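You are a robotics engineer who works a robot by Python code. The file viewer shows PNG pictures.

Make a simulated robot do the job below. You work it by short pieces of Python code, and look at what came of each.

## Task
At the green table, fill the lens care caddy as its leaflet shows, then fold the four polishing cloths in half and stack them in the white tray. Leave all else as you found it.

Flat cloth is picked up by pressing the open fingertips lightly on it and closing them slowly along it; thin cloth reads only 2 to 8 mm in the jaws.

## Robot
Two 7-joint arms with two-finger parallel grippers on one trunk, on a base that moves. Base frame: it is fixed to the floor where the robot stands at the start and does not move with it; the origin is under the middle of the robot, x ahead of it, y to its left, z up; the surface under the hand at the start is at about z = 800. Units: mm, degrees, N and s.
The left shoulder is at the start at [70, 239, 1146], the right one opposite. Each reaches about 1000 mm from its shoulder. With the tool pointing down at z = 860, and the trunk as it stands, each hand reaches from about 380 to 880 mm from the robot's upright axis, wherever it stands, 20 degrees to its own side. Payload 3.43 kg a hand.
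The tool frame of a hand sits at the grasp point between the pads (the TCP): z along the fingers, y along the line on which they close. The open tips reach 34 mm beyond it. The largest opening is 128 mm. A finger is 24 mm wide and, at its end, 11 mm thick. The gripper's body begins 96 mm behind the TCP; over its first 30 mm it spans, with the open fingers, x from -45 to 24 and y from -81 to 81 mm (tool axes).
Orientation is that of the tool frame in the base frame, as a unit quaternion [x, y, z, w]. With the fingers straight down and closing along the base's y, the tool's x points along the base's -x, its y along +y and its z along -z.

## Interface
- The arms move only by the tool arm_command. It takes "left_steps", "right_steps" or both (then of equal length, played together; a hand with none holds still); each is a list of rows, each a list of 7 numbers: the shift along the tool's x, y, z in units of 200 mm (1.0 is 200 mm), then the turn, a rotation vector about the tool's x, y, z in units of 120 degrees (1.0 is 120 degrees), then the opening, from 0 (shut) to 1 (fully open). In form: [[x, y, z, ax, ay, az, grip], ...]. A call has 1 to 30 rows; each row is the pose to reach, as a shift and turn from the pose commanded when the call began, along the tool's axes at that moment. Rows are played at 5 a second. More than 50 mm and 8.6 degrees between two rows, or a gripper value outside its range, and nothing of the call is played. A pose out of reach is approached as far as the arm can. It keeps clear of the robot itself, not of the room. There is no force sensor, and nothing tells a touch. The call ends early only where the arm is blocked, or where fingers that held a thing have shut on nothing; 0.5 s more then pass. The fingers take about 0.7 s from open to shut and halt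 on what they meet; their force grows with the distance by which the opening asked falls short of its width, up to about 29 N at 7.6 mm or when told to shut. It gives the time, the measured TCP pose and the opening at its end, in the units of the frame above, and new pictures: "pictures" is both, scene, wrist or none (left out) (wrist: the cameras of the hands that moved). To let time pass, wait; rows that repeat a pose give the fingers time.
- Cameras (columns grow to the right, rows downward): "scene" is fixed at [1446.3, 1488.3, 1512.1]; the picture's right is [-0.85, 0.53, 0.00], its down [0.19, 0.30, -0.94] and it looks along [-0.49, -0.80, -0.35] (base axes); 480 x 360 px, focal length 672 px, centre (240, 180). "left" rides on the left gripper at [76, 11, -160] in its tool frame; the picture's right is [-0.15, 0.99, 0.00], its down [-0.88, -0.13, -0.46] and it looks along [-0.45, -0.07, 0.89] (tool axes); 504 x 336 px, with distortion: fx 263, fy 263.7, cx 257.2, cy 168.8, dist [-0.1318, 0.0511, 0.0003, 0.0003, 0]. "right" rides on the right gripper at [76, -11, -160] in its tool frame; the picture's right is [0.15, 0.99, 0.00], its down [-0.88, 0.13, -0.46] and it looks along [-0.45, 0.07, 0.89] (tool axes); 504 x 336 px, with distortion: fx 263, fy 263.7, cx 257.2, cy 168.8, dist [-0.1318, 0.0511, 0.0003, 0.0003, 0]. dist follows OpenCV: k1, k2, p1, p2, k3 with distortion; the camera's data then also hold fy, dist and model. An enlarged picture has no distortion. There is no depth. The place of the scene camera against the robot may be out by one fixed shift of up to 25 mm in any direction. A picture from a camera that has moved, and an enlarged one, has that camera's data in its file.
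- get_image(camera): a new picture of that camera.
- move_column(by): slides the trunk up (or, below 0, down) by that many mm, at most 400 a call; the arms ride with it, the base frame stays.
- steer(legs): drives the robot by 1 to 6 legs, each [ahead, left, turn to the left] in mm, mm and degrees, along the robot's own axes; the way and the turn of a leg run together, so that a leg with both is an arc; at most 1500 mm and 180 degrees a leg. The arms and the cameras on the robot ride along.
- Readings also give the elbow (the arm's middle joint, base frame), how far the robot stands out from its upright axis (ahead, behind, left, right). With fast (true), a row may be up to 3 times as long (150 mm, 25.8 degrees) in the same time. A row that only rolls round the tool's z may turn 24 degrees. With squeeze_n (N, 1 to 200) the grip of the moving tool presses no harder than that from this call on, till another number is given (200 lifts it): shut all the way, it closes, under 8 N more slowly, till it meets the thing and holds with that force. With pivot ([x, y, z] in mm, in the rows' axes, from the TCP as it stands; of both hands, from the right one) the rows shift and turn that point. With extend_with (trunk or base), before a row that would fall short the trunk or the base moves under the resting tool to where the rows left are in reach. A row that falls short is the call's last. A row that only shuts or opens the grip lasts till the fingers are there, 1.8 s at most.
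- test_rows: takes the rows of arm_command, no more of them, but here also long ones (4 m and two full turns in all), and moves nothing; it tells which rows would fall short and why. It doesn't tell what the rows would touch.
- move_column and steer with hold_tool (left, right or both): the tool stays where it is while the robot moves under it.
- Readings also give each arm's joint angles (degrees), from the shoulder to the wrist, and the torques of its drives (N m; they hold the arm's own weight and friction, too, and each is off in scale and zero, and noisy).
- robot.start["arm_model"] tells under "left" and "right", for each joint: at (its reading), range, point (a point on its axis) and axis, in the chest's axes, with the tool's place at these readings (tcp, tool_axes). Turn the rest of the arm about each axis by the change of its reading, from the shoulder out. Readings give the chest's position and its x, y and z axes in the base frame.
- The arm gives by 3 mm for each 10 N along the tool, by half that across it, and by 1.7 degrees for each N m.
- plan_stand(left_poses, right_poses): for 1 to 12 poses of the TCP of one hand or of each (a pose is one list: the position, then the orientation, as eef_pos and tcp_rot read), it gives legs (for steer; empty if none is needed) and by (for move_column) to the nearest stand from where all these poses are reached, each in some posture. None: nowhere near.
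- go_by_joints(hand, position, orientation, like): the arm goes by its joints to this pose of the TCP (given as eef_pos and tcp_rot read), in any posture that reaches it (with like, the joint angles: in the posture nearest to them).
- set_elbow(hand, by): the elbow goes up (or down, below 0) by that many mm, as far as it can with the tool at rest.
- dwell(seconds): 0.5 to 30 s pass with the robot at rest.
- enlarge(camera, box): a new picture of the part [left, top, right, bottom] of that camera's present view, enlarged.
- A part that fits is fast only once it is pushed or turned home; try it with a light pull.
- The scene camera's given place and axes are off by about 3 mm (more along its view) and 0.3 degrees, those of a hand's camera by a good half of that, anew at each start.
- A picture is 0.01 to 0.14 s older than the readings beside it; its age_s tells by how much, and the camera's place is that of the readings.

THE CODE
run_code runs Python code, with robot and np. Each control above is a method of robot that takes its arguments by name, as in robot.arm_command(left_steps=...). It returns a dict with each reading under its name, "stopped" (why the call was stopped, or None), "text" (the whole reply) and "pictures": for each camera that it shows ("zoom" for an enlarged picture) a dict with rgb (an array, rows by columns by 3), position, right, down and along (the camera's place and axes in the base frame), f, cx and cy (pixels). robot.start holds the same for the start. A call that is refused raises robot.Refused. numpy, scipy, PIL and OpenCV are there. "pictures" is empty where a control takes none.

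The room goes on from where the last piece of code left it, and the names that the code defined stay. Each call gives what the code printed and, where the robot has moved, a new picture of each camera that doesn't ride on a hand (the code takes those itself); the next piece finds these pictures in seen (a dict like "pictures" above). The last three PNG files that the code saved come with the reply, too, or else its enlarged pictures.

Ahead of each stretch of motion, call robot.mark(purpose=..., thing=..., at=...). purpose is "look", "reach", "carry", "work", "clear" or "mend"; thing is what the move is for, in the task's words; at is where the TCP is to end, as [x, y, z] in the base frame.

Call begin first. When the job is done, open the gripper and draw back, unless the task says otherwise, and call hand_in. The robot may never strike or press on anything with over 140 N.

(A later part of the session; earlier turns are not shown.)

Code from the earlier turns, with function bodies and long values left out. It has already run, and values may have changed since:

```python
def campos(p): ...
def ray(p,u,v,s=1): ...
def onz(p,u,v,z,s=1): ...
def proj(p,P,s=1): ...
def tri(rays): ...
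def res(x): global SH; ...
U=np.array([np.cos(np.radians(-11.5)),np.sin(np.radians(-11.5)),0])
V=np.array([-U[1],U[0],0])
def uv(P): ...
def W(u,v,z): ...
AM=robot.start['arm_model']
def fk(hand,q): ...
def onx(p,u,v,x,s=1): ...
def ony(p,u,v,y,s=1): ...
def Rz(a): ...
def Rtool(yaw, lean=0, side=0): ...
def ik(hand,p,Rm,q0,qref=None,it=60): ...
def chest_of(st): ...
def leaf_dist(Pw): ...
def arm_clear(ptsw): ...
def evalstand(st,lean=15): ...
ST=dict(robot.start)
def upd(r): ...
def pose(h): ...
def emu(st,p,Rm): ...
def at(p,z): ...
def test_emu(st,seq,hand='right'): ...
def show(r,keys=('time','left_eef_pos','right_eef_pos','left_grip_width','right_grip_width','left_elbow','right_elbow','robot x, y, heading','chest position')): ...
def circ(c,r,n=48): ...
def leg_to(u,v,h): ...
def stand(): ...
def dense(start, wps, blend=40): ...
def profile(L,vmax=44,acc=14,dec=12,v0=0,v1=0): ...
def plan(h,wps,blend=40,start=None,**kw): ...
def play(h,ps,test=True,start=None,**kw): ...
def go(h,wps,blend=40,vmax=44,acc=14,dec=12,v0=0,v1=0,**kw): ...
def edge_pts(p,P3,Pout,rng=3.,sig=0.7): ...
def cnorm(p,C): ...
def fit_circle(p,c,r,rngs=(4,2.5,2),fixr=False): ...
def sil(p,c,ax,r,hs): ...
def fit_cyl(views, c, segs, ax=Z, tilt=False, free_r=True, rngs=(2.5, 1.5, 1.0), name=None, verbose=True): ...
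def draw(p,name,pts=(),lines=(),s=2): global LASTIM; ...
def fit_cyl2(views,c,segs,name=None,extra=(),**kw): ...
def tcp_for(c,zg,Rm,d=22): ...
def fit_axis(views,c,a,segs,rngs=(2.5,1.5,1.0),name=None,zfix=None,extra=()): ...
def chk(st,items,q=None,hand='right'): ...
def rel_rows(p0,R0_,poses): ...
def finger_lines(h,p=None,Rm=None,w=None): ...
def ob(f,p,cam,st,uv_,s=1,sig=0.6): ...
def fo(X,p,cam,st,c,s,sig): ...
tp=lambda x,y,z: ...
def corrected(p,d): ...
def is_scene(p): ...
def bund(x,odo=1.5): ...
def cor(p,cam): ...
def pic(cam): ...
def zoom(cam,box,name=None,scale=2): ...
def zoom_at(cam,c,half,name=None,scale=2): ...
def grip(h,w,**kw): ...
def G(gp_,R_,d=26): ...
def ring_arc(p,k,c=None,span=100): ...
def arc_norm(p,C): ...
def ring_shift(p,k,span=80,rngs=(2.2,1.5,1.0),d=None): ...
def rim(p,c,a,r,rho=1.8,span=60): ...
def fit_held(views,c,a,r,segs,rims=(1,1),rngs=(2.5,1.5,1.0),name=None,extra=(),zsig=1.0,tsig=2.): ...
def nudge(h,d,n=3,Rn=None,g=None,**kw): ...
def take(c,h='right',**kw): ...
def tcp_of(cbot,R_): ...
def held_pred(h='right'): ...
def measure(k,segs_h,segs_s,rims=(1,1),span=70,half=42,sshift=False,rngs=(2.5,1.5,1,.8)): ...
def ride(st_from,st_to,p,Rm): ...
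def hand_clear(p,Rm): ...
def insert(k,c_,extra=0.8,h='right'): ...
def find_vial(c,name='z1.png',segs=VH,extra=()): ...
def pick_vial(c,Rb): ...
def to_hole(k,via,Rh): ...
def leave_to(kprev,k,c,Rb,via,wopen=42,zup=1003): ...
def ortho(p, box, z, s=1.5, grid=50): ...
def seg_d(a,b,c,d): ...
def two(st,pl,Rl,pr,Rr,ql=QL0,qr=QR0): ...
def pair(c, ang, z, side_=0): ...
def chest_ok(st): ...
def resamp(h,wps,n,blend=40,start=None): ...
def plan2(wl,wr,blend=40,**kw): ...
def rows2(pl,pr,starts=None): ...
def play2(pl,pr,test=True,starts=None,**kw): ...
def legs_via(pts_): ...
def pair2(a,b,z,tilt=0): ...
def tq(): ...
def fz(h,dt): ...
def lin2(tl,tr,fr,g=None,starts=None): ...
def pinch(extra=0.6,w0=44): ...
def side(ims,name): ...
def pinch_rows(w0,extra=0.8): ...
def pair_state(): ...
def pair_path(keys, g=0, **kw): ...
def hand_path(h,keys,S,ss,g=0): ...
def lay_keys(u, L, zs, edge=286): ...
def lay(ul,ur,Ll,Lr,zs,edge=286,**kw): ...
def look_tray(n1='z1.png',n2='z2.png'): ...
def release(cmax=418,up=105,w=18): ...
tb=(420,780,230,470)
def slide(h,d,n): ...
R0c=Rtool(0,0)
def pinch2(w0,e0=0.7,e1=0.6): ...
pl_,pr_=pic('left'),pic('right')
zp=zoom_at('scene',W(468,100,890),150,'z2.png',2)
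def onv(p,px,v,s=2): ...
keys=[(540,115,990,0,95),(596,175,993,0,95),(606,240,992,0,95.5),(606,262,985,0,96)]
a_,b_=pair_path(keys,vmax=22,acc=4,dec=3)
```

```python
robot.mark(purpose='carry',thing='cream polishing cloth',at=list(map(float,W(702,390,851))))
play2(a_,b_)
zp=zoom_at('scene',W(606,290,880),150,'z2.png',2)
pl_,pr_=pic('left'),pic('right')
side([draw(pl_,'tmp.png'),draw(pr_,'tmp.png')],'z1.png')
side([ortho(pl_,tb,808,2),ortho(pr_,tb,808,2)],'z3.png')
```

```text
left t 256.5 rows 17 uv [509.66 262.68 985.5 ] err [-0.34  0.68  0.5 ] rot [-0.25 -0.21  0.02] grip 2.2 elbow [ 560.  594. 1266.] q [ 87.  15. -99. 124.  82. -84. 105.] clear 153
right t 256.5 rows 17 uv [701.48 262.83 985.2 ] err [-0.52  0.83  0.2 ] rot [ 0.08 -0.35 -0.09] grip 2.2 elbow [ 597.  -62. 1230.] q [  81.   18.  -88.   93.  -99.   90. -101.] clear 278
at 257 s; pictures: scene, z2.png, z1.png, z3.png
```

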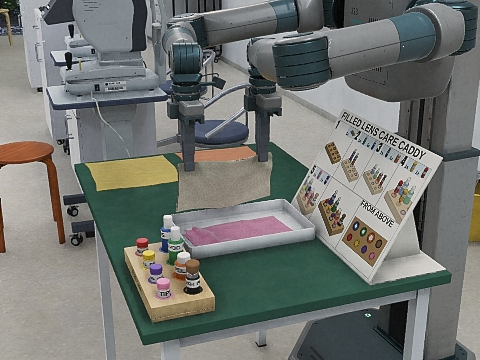

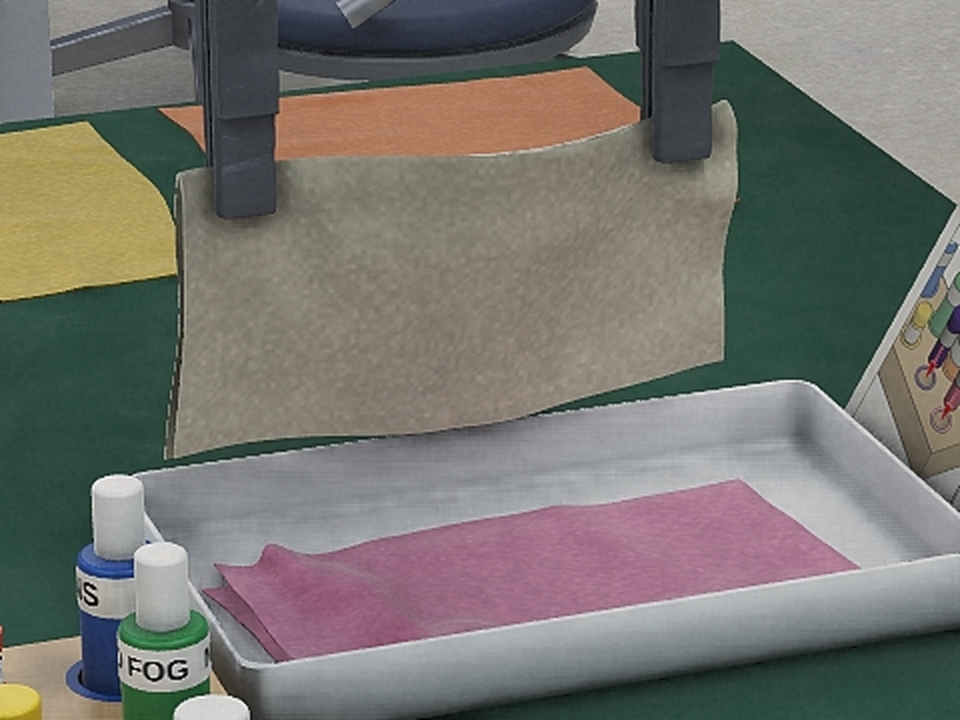

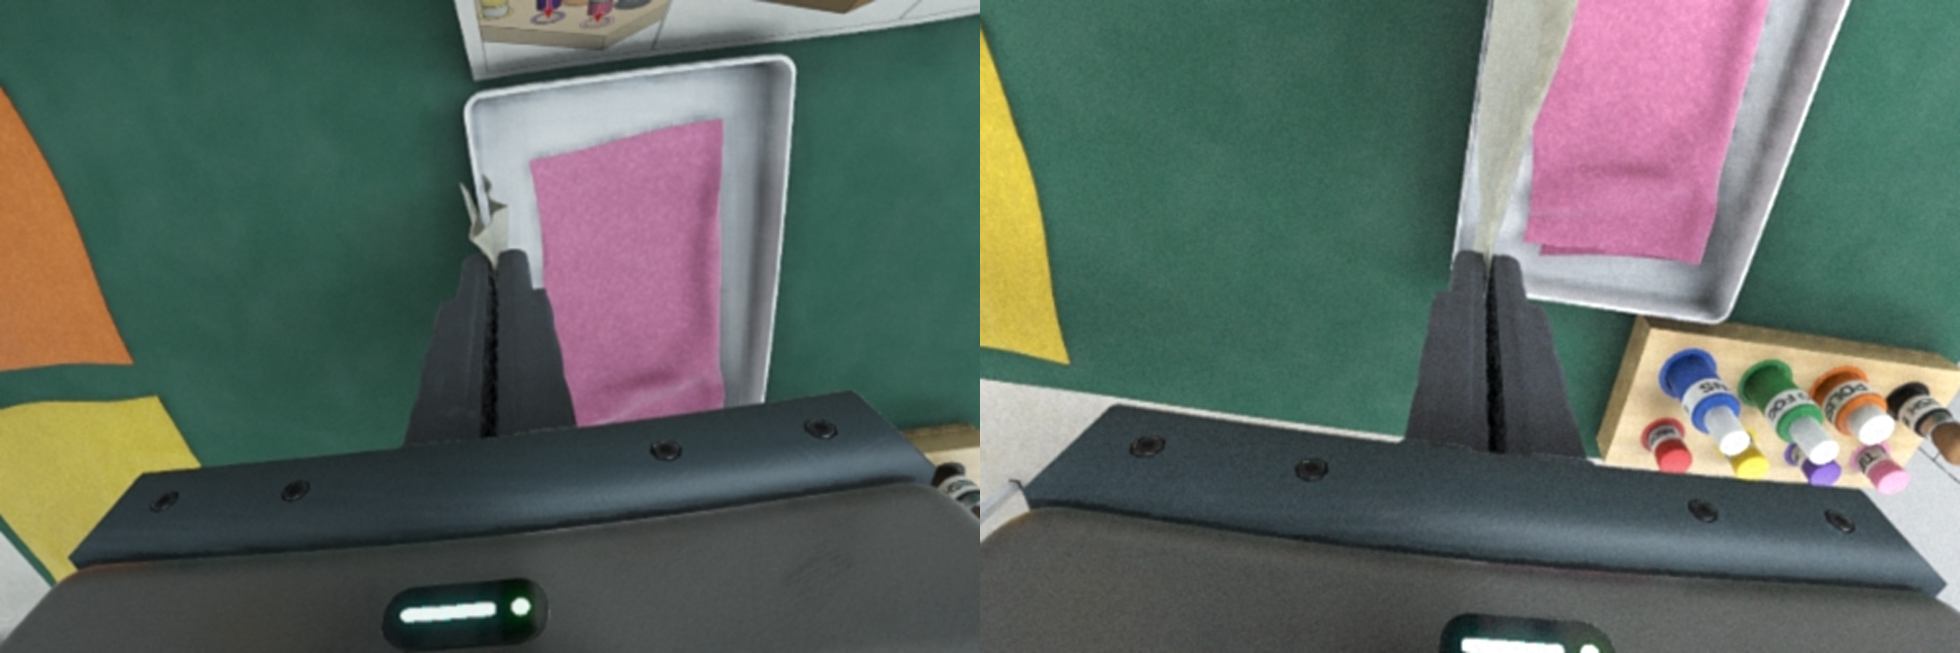

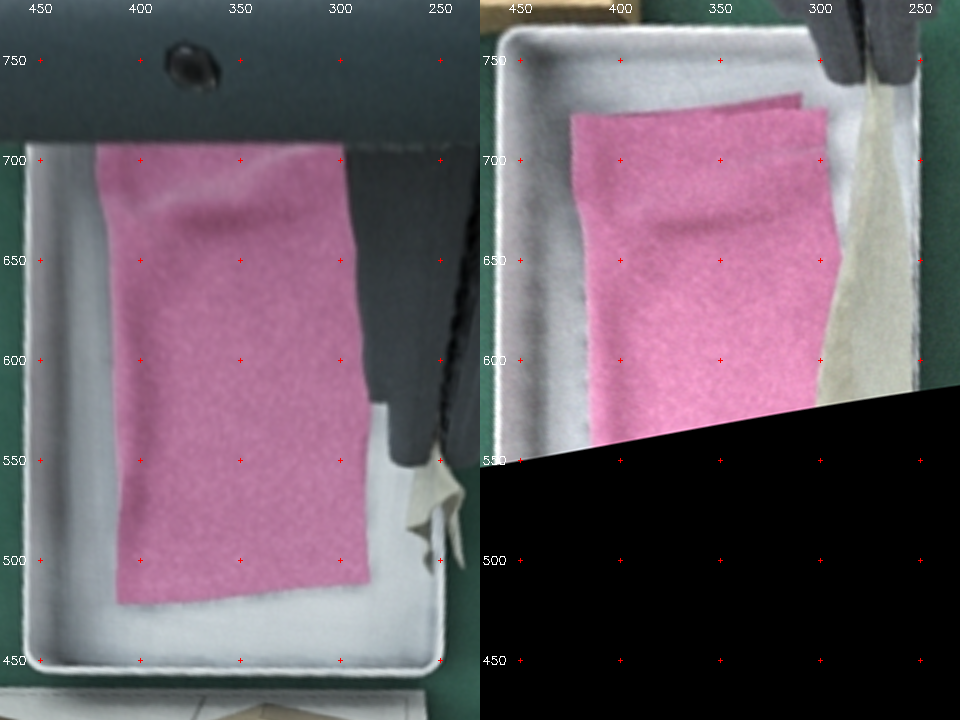

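```python
def lay_keys(u,L,zs,edge=286):
    t=34
    return [(u,edge-12,max(835+L+6,zs+L+20)+t),(u,edge-4,zs+L+2+t),(u,edge+16,zs+L-12+t),(u,edge+L*.55,zs+L*.48+t),(u,edge+L-16,zs+19+t),(u,edge+L,zs+8.5+t)]
robot.mark(purpose='carry',thing='cream polishing cloth',at=list(map(float,W(702,392,852))))
lay(508.5,702.5,102,103,809,edge=289)
zp=look_tray()
```

```text
left t 261.1 rows 16 uv [508.02 390.12 851.1 ] err [-0.48 -0.88 -0.4 ] rot [-0.37 -0.19  0.02] grip 2.2 elbow [ 496.  712. 1192.] q [  76.   32. -110.  124.   63.  -75.   94.] clear 117
right t 261.1 rows 16 uv [701.84 391.99 851.1 ] err [-0.66 -0.01 -0.4 ] rot [0.   0.   0.36] grip 2.2 elbow [ 578.   81. 1157.] q [  72.   -2.  -94.   67. -106.   80. -106.] clear 221
at 261 s; pictures: scene, z1.png, z2.png
```

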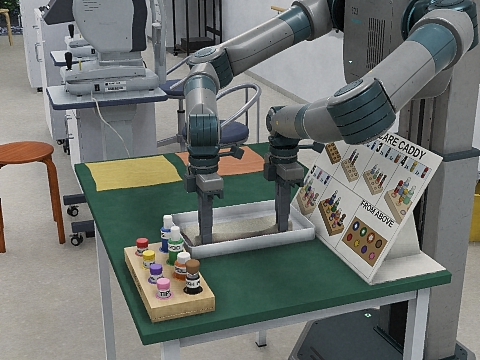

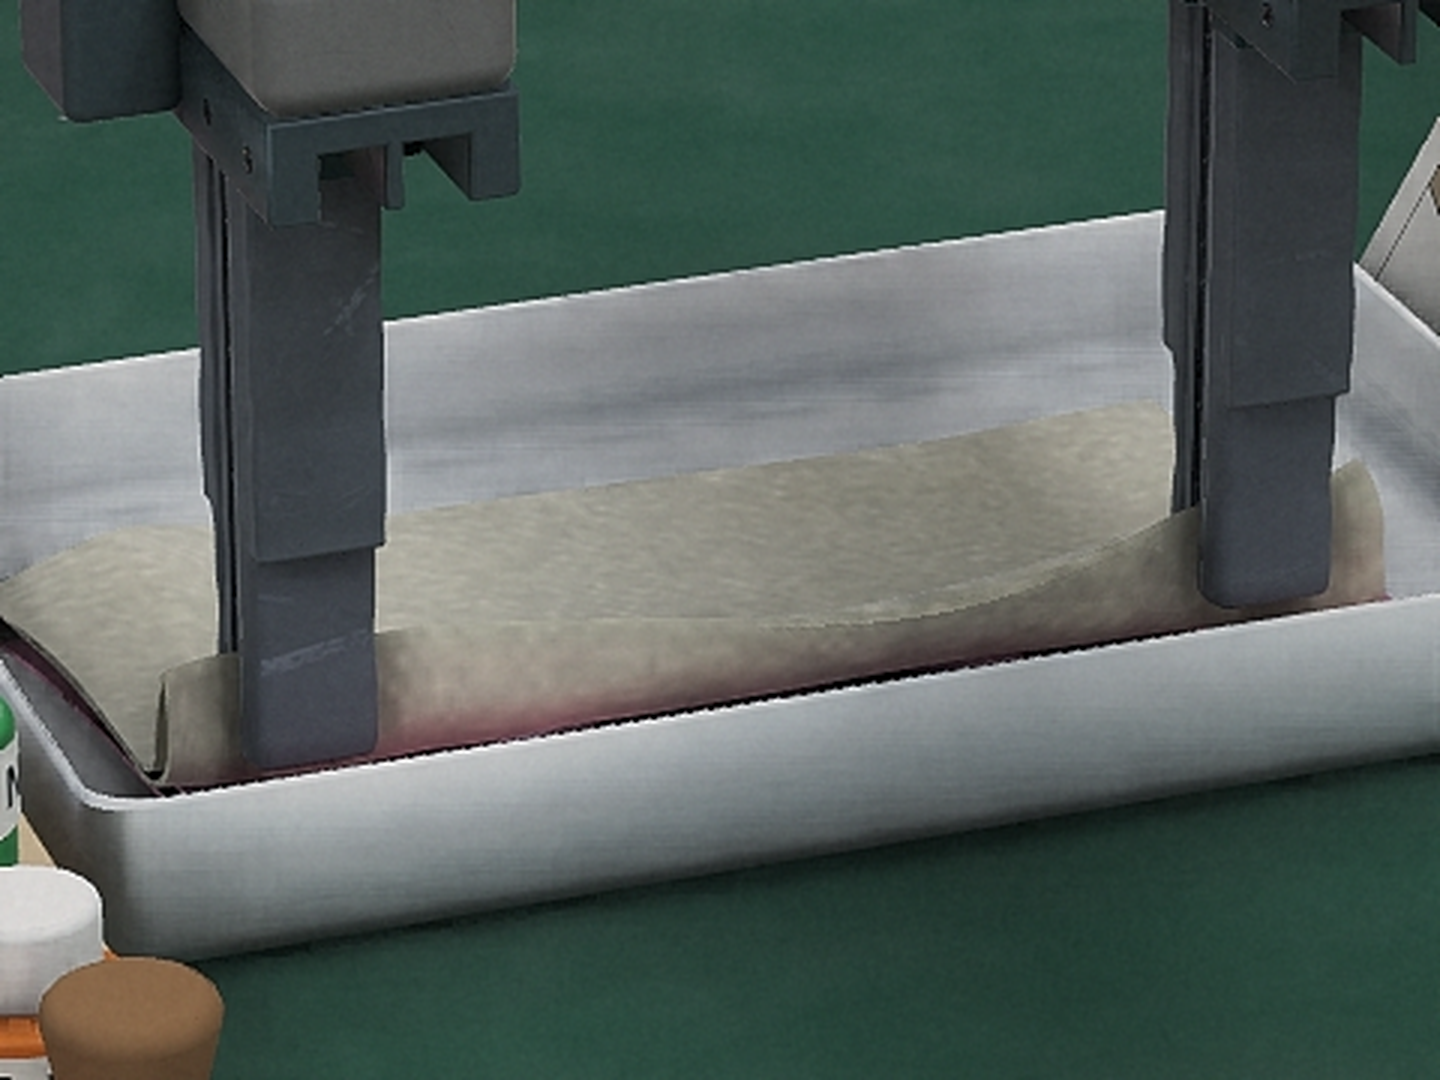

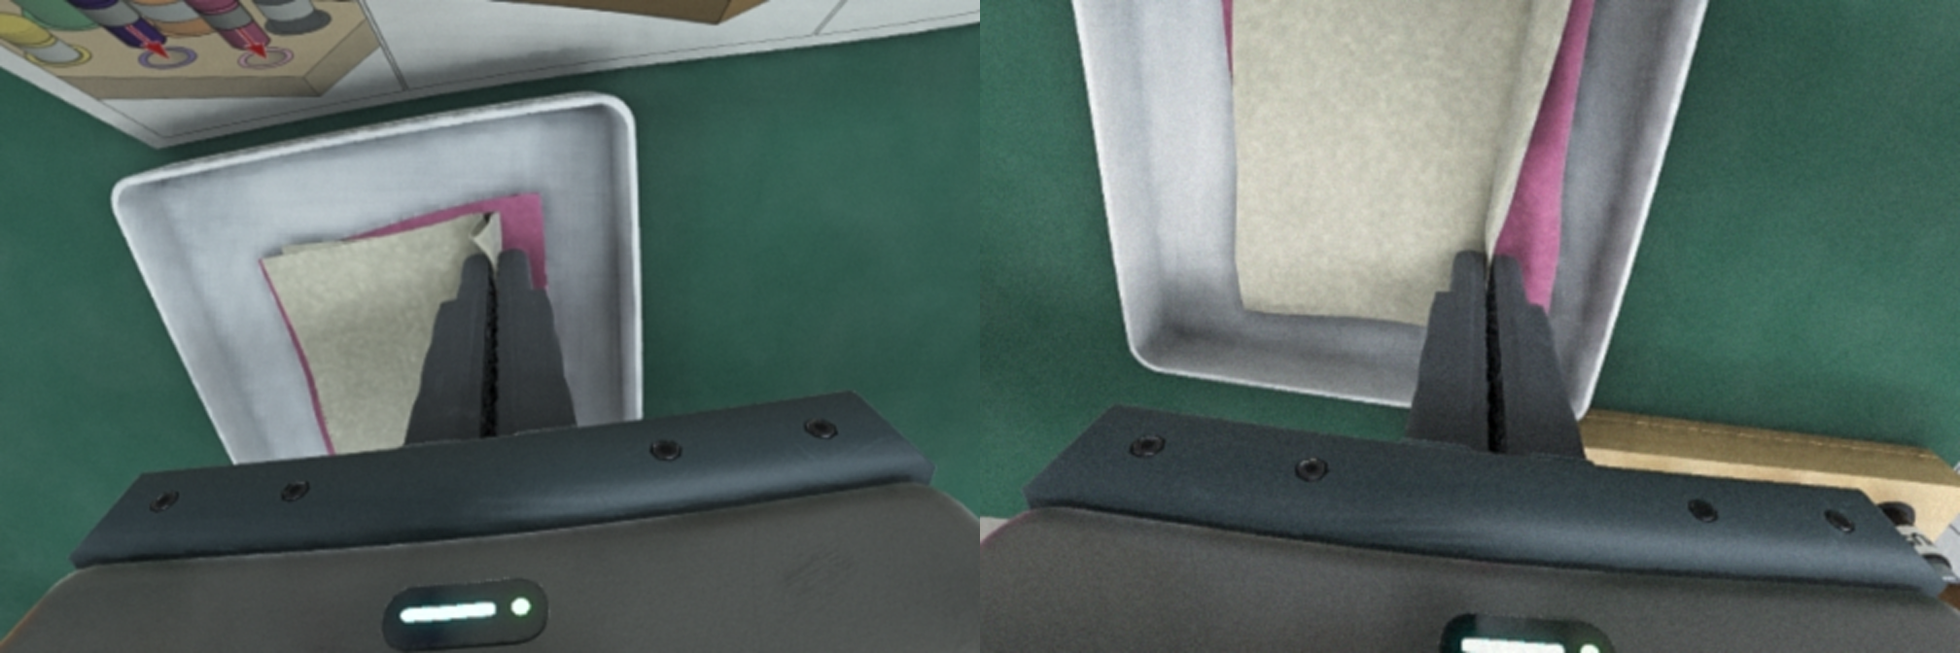

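```python
robot.mark(purpose='clear',thing='cream polishing cloth',at=list(map(float,W(702,406,956))))
release()
zp=look_tray()
side([ortho(pic('left'),tb,812,2.4),ortho(pic('right'),tb,812,2.4)],'z3.png')
print(AM['left']['range'],AM['right']['range'])
```

```text
left t 264.1 rows 10 uv [509.46 405.61 956.6 ] err [ 1.44 -0.39  0.5 ] rot [ 0.25  0.21 -0.  ] grip 38.4 elbow [ 495.  734. 1269.] q [  87.   36. -106.  132.   76.  -79.   94.] clear 153
right t 264.1 rows 10 uv [702.2  406.25 955.9 ] err [ 0.36  0.25 -0.2 ] rot [-0.23  0.02 -0.  ] grip 38.4 elbow [ 594.   84. 1216.] q [  79.   -2.  -90.   72. -101.   88. -103.] clear 238
[[-66.0, 170.0], [-23.0, 147.0], [-147.0, 147.0], [2.0, 144.0], [-164.0, 164.0], [-115.0, 115.0], [-172.0, 172.0]] [[-66.0, 170.0], [-23.0, 147.0], [-147.0, 147.0], [2.0, 144.0], [-164.0, 164.0], [-115.0, 115.0], [-172.0, 172.0]]
at 264 s; pictures: scene, z1.png, z2.png, z3.png
```

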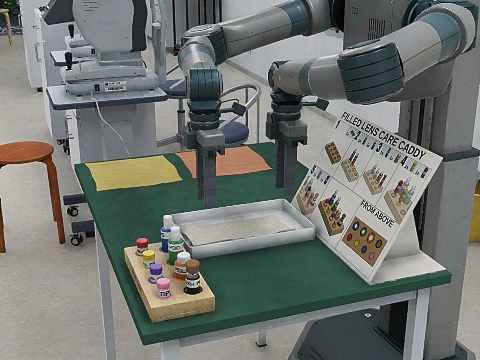

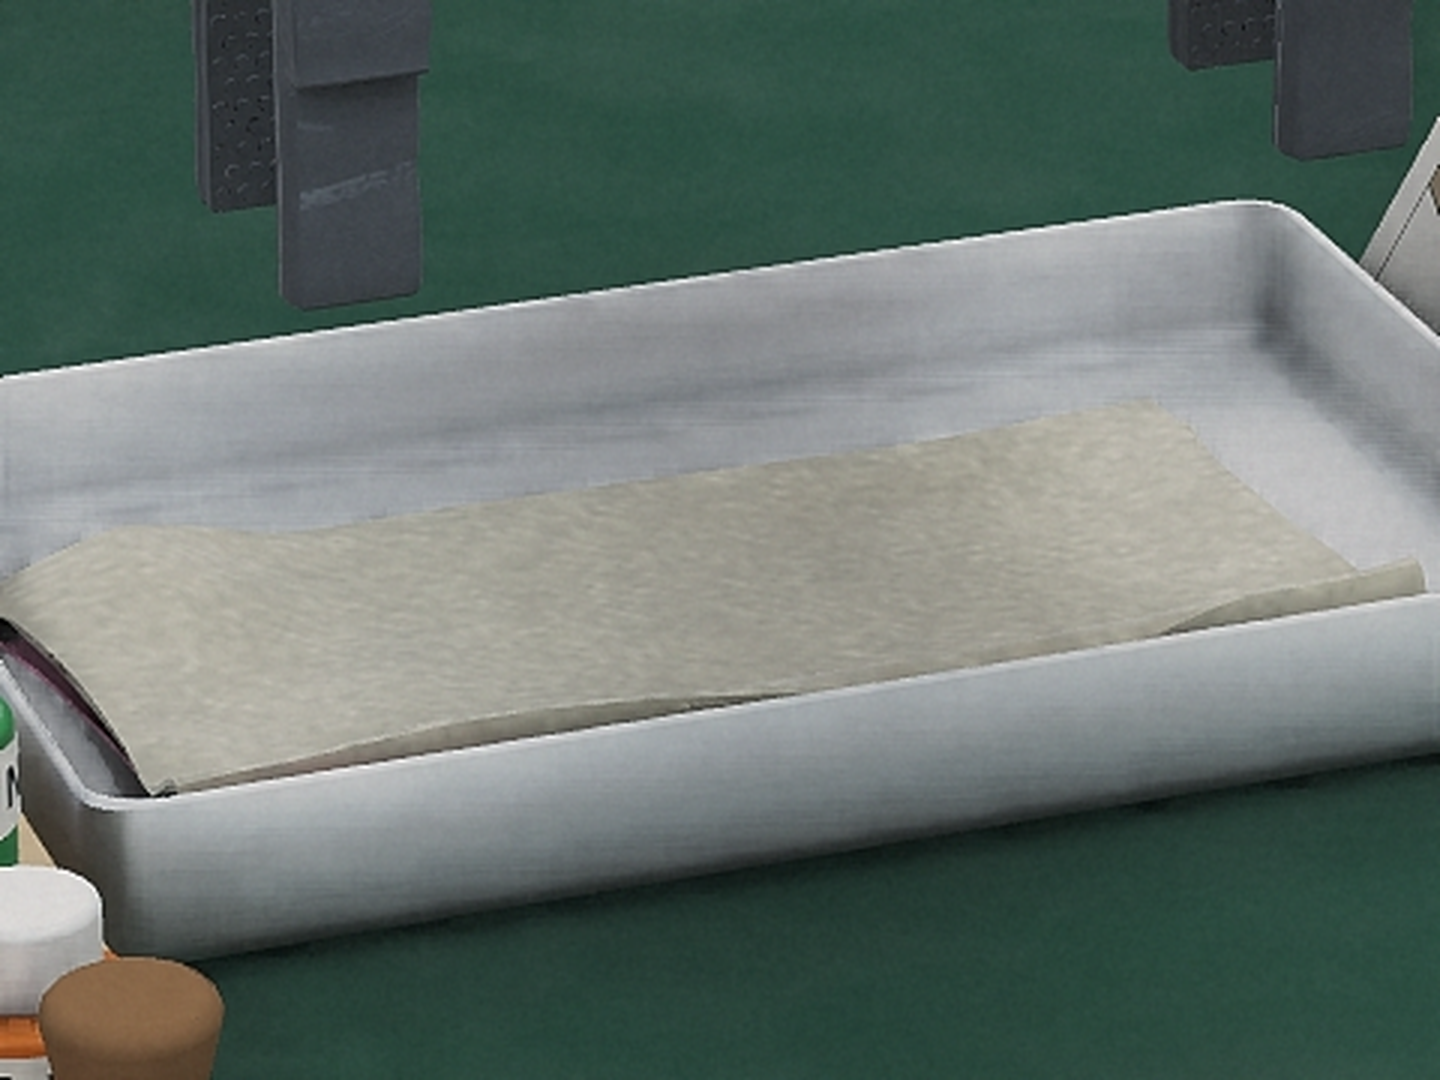

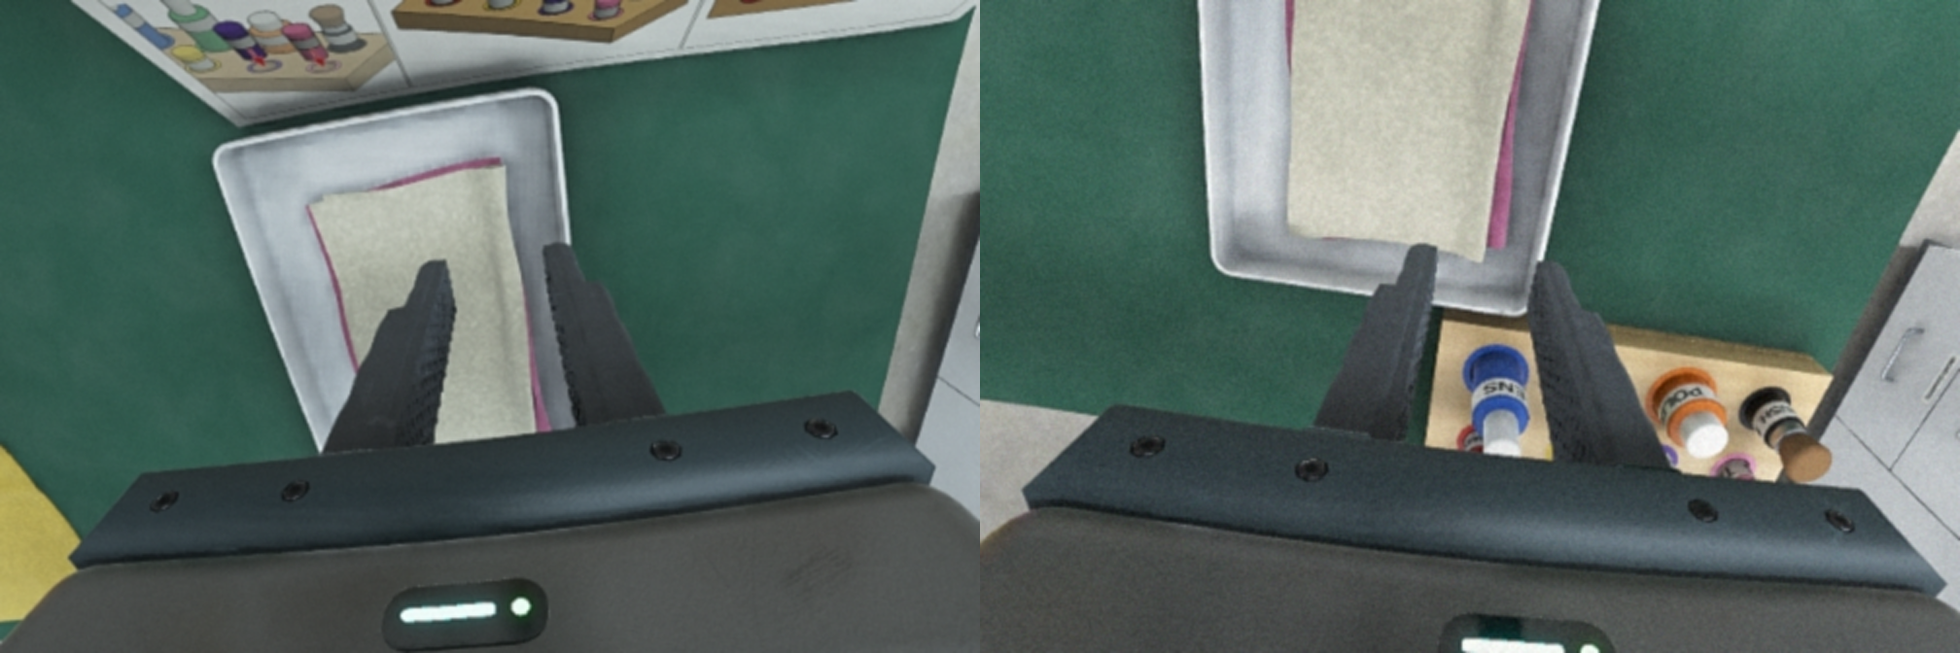

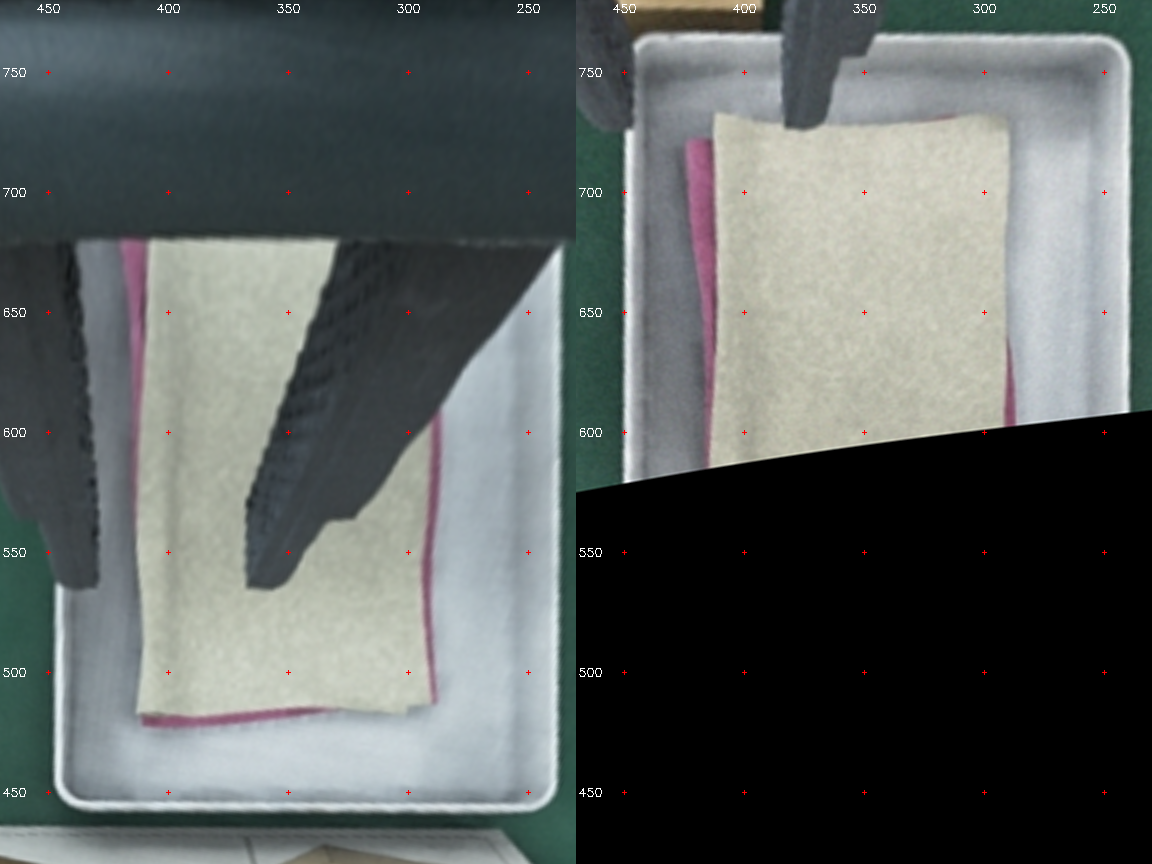

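```python
QL=np.array(ST['left_joint angles']);QR=np.array(ST['right_joint angles'])
print(stand(), ST.get('stands out'), [k for k in ST.keys()])
def ev(st,c,ang,z,hs=98):
    d=np.cos(np.radians(ang))*U+np.sin(np.radians(ang))*V;m=W(c[0],c[1],z);R_=Rtool(ang,0)
    o=two(st,m-d*hs,R_,m+d*hs,R_);return o
for ang in (0,-90):
  for st in [(93,243,4,150),(93,150,-5,150),(93,100,-7,150),(93,100,-20,150),(93,50,-10,150),(93,50,-20,150),(93,50,0,150)]:
    s=f'{ang} {st} '
    for nm,c in (('or',(462,-177)),('ye',(752,-177))):
        o=ev(st,c,ang,835);o2=ev(st,c,ang,990)
        s+=f'| {nm} {o[0]:.0f} {o[1]:.0f} d{o[2]:.0f} c{o[3]:.0f} ; {o2[0]:.0f} {o2[1]:.0f} d{o2[2]:.0f} '
    print(s)
```

```text
[ 93.17 242.75   4.3  148.3 ] [670.0, 300.0, 540.0, 300.0] ['stopped', 'text', 'time', 'left_eef_pos', 'left_tcp_rot', 'left_grip_width', 'left_joint angles', 'left_joint torques', 'left_elbow', 'right_eef_pos', 'right_tcp_rot', 'right_grip_width', 'right_joint angles', 'right_joint torques', 'right_elbow', 'trunk travel left (down, up)', 'robot x, y, heading', 'stands out', 'chest position', 'chest axes', 'pictures', 'arm_model', "left joints allow a turn about the tool's z of", "right joints allow a turn about the tool's z of", 'stopped in row 18 (right hand)']
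0 (93, 243, 4, 150) | or -360 30 d217 c3 ; -365 21 d163 | ye -536 4 d414 c80 ; -406 10 d267 
0 (93, 150, -5, 150) | or -35 31 d159 c58 ; -74 21 d138 | ye -136 7 d108 c105 ; -35 15 d73 
0 (93, 100, -7, 150) | or 6 31 d174 c75 ; 2 21 d163 | ye 7 9 d68 c113 ; 10 18 d72 
0 (93, 100, -20, 150) | or 17 41 d162 c105 ; 14 32 d142 | ye 26 -67 d47 c134 ; 28 -17 d20 
0 (93, 50, -10, 150) | or 14 33 d170 c92 ; 10 24 d149 | ye 20 7 d63 c124 ; 22 19 d74 
0 (93, 50, -20, 150) | or 21 40 d157 c113 ; 19 32 d131 | ye 33 -57 d49 c139 ; 32 -12 d25 
0 (93, 50, 0, 150) | or 6 26 d182 c68 ; 2 16 d165 | ye 6 22 d99 c109 ; 8 28 d103 
-90 (93, 243, 4, 150) | or -137 26 d263 c60 ; -138 16 d263 | ye -389 45 d426 c100 ; -453 30 d426 
-90 (93, 150, -5, 150) | or 13 21 d196 c104 ; 12 11 d196 | ye -12 42 d203 c115 ; 8 30 d196 
-90 (93, 100, -7, 150) | or 21 19 d196 c111 ; 20 8 d196 | ye 16 41 d196 c123 ; 20 30 d196 
-90 (93, 100, -20, 150) | or 33 27 d196 c131 ; 24 17 d196 | ye 37 35 d196 c142 ; 32 30 d196 
-90 (93, 50, -10, 150) | or 30 18 d196 c117 ; 23 8 d196 | ye 29 40 d196 c129 ; 31 31 d196 
-90 (93, 50, -20, 150) | or 26 25 d196 c132 ; 16 15 d196 | ye 40 33 d196 c144 ; 32 30 d196 
-90 (93, 50, 0, 150) | or 21 13 d196 c100 ; 20 1 d196 | ye 13 41 d196 c114 ; 17 30 d196
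at 264 s; pictures: none, as the robot has not moved
```

```python
print(uv(np.array(ST['chest position'])))
zp=zoom('scene',[300,0,480,200],'z1.png',2)
print(zp['rgb'].shape)
for st in [(93,243,4,150),(93,200,0,150),(93,170,-3,150),(93,150,-5,150)]:
    o=ev(st,(606,392),0,851,97);o2=ev(st,(606,262),0,990,97);print(st,np.round(o[:4]),np.round(o2[:4]))
for st in [(93,50,-10,150),(93,50,-13,150),(93,50,-16,150),(80,45,-14,150),(93,60,-16,150)]:
    o=ev(st,(462,-177),0,835);o2=ev(st,(462,-177),0,990,95);print(st,np.round(o[:4]),np.round(o2[:4]),o[4].round(),o[5].round())
```

```text
[  97.72  243.47 1294.3 ]
(360, 480, 3)
(93, 243, 4, 150) [ 21.  21. 182.  80.] [ 21.  32. 186. 155.]
(93, 200, 0, 150) [ 17.   8. 172.  83.] [ 14.  29. 183. 154.]
(93, 170, -3, 150) [ 14. -59. 190.  87.] [ 10.  21. 181. 154.]
(93, 150, -5, 150) [  13. -178.  243.   91.] [  7.  16. 179. 153.]
(93, 50, -10, 150) [ 14.  33. 170.  92.] [ 11.  23. 145. 158.] [  57.   -9. -100.  104.   58.  -94.  124.] [  70.   35. -101.  111. -114.   76. -109.]
(93, 50, -13, 150) [ 17.  36. 167.  98.] [ 13.  26. 140. 160.] [ 57.  -6. -99. 106.  58. -94. 127.] [  71.   31. -102.  108. -113.   76. -111.]
(93, 50, -16, 150) [ 19.  38. 163. 105.] [ 16.  28. 135. 161.] [ 57.  -4. -99. 108.  57. -94. 129.] [  72.   27. -102.  106. -112.   76. -112.]
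(80, 45, -14, 150) [ 19.  39. 168.  98.] [ 16.  29. 142. 160.] [ 58.  -4. -99. 106.  58. -93. 126.] [  72.   28. -102.  105. -111.   75. -112.]
(93, 60, -16, 150) [ 18.  38. 164. 103.] [ 15.  28. 137. 160.] [ 58.  -5. -99. 106.  58. -94. 128.] [  72.   28. -102.  106. -112.   75. -114.]
at 264 s; pictures: z1.png
```

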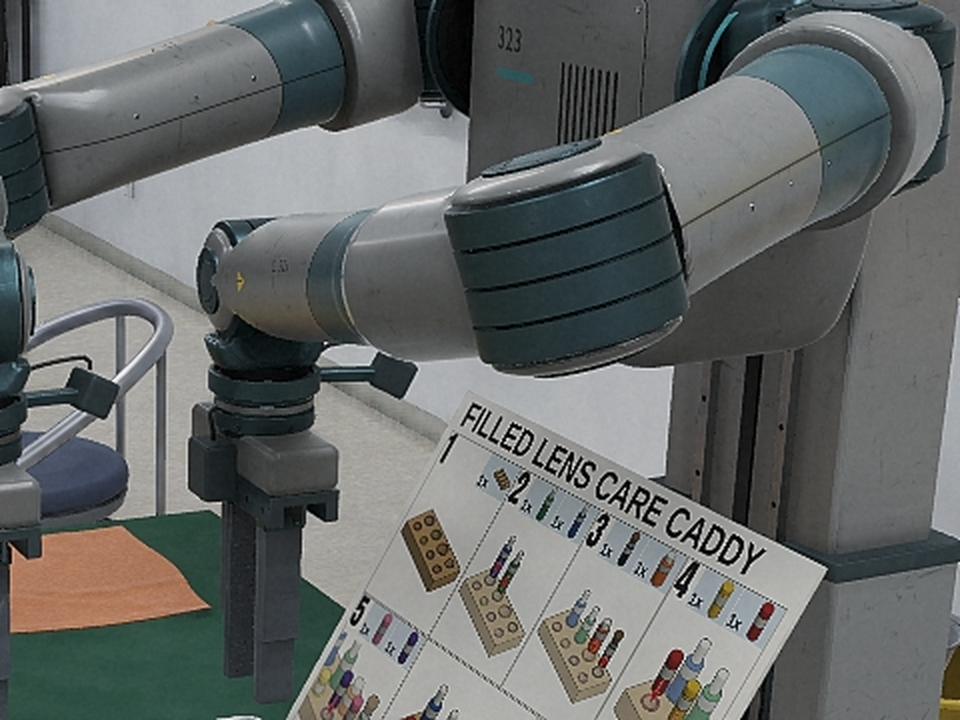

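```python
robot.mark(purpose='reach',thing='orange polishing cloth',at=list(map(float,W(560,-177,834))))
r=upd(robot.steer(legs=legs_via([(93,55,-14)])))
print(r['stopped'],stand(),uv(pose('left')[0]),uv(pose('right')[0]))
a_,b_=plan2([(W(364,-177,905),R0c,52)],[(W(560,-177,905),R0c,52)],vmax=40)
print(len(a_),[round(np.linalg.norm(x[0]-y[0])) for x,y in zip(a_,b_)])
play2(a_,b_)
ob=(310,620,-330,-25)
pl_,pr_,ps_=pic('left'),pic('right'),pic('scene')
side([draw(pl_,'tmp.png'),draw(pr_,'tmp.png')],'z1.png')
side([ortho(pl_,ob,803,2),ortho(pr_,ob,803,2)],'z2.png')
```

```text
None [ 94.21  55.6  -14.6  148.3 ] [538.17  79.9  956.3 ] [721.22  18.36 956.  ]
11 [193, 192, 192, 192, 192, 192, 193, 194, 195, 196, 196]
left t 270.1 rows 11 uv [ 363.95 -176.79  904.6 ] err [-0.05  0.21 -0.4 ] rot [ 0.09 -0.24 -0.09] grip 50.6 elbow [ 584.   76. 1178.] q [  75.   -9. -103.  112.   72.  -86.  137.] clear 141
right t 270.1 rows 11 uv [ 559.82 -176.94  904.4 ] err [-0.18  0.06 -0.6 ] rot [ 0.23 -0.02 -0.32] grip 50.2 elbow [ 408. -475. 1194.] q [  75.   31.  -96.  113. -107.   83. -111.] clear 466
at 270 s; pictures: scene, z1.png, z2.png
```

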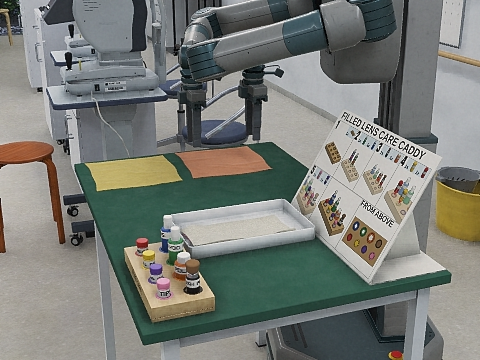

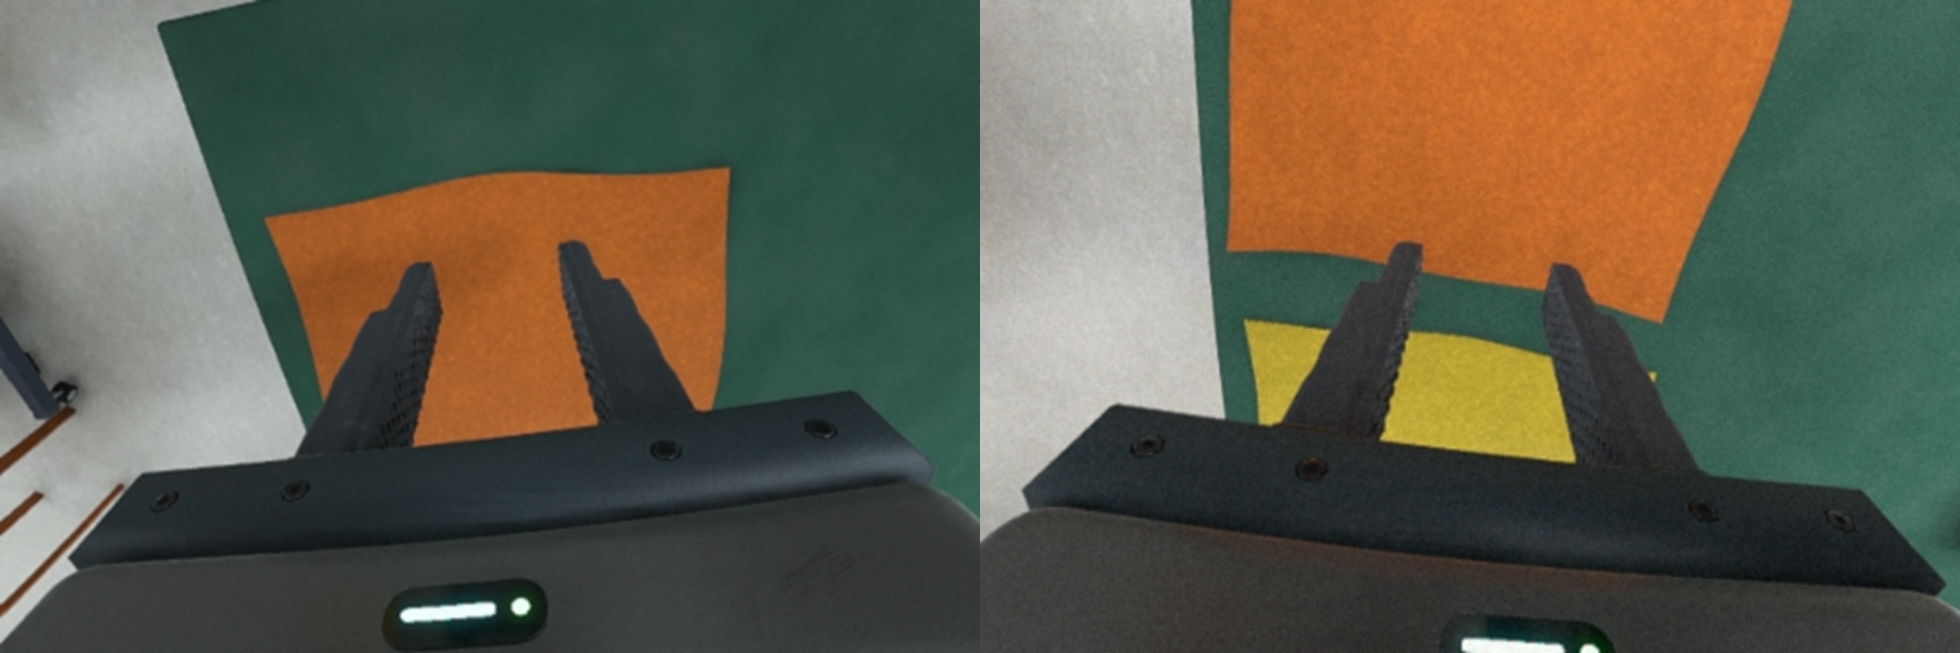

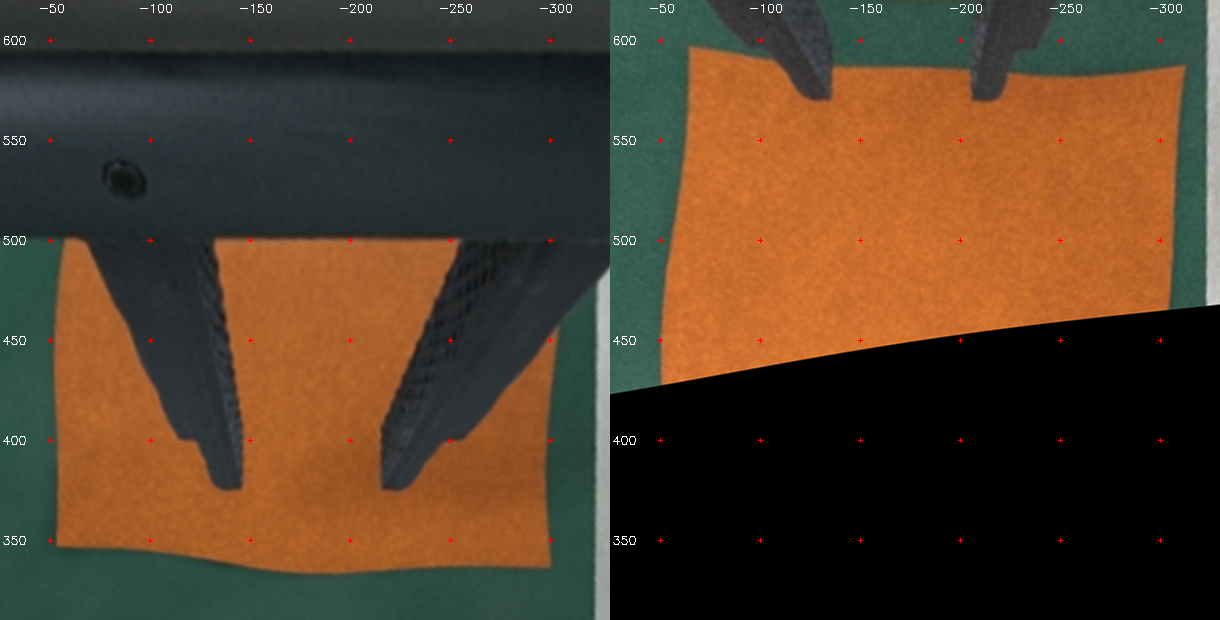

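```python
robot.mark(purpose='reach',thing='orange polishing cloth',at=list(map(float,W(558.5,-186,834))))
def touch(a,b,z=833.8):
    pa,Ra,pb,Rb=pair2(a,b,842)
    play2(*lin2((pa,Ra),(pb,Rb),[.15,.42,.72,.92,1.0]))
    t0=tq();pa,Ra,pb,Rb=pair2(a,b,z)
    play2(*lin2((pa,Ra),(pb,Rb),[.45,.8,1.0]))
    t1=tq();print(fz('left',t1[0]-t0[0]),fz('right',t1[1]-t0[1]));return t0
t0=touch((361.5,-176.3),(558.5,-186))
pl_,pr_=pic('left'),pic('right')
side([ortho(pl_,ob,803,2),ortho(pr_,ob,803,2)],'z2.png')
```

```text
left t 271.6 rows 5 uv [ 360.8  -176.82  841.6 ] err [-0.7  -0.52 -0.4 ] rot [-0.09  0.24  0.07] grip 50.6 elbow [ 571.   82. 1139.] q [  70.   -8. -109.  107.   66.  -82.  132.] clear 130
right t 271.6 rows 5 uv [ 558.83 -186.63  841.8 ] err [ 0.33 -0.63 -0.2 ] rot [ 0.1  -0.13  0.42] grip 50.2 elbow [ 396. -473. 1159.] q [  70.   31.  -98.  109. -113.   78. -111.] clear 458
left t 272.4 rows 3 uv [ 362.15 -176.44  835.4 ] err [ 0.65 -0.14  1.6 ] rot [0.01 0.11 0.07] grip 50.6 elbow [ 571.   81. 1139.] q [  70.   -9. -110.  106.   66.  -81.  132.] clear 129
right t 272.4 rows 3 uv [ 558.51 -185.58  835.6 ] err [0.01 0.42 1.8 ] rot [-0.21  0.14 -0.04] grip 50.2 elbow [ 398. -470. 1155.] q [  69.   31.  -98.  108. -113.   79. -110.] clear 454
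[0.39 1.17 3.77] [0.41 0.09 2.43]
at 272 s; pictures: scene, z2.png
```

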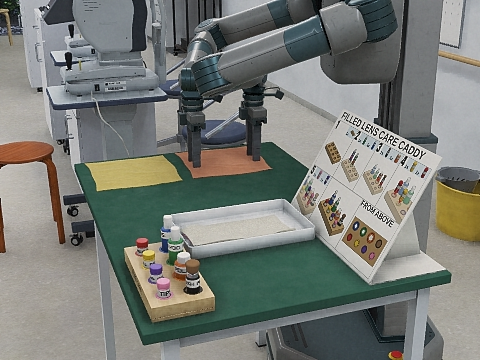

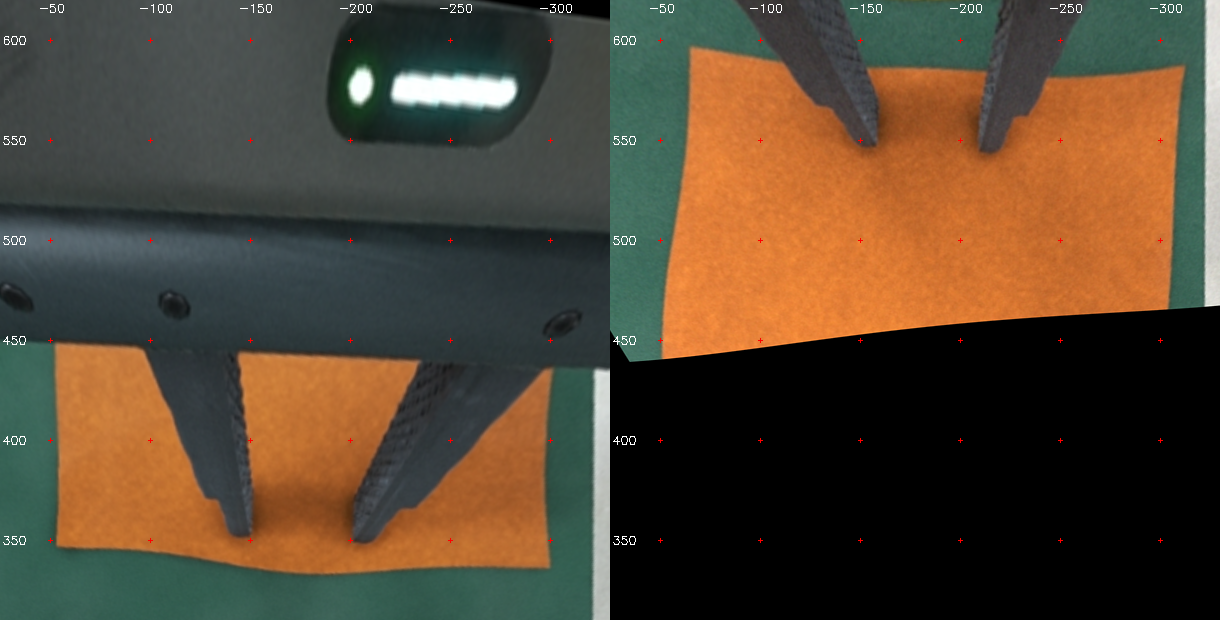

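```python
robot.mark(purpose='work',thing='orange polishing cloth',at=list(map(float,W(558.5,-186,834))))
pinch2(52)
t1=tq();print(fz('left',t1[0]-t0[0]),fz('right',t1[1]-t0[1]))
pl_,pr_=pic('left'),pic('right')
side([draw(pl_,'tmp.png'),draw(pr_,'tmp.png')],'z1.png')
side([ortho(pl_,ob,803,2),ortho(pr_,ob,803,2)],'z2.png')
zp=zoom_at('scene',W(462,-180,820),130,'z3.png',2)
```

```text
None 281.4 grips 6.4 9.0 [ 362.05 -176.97  835.4 ] [ 558.63 -185.65  835.5 ]
[1.08 0.76 8.71] [-0.77  0.42  3.53]
at 281 s; pictures: scene, z1.png, z2.png, z3.png
```

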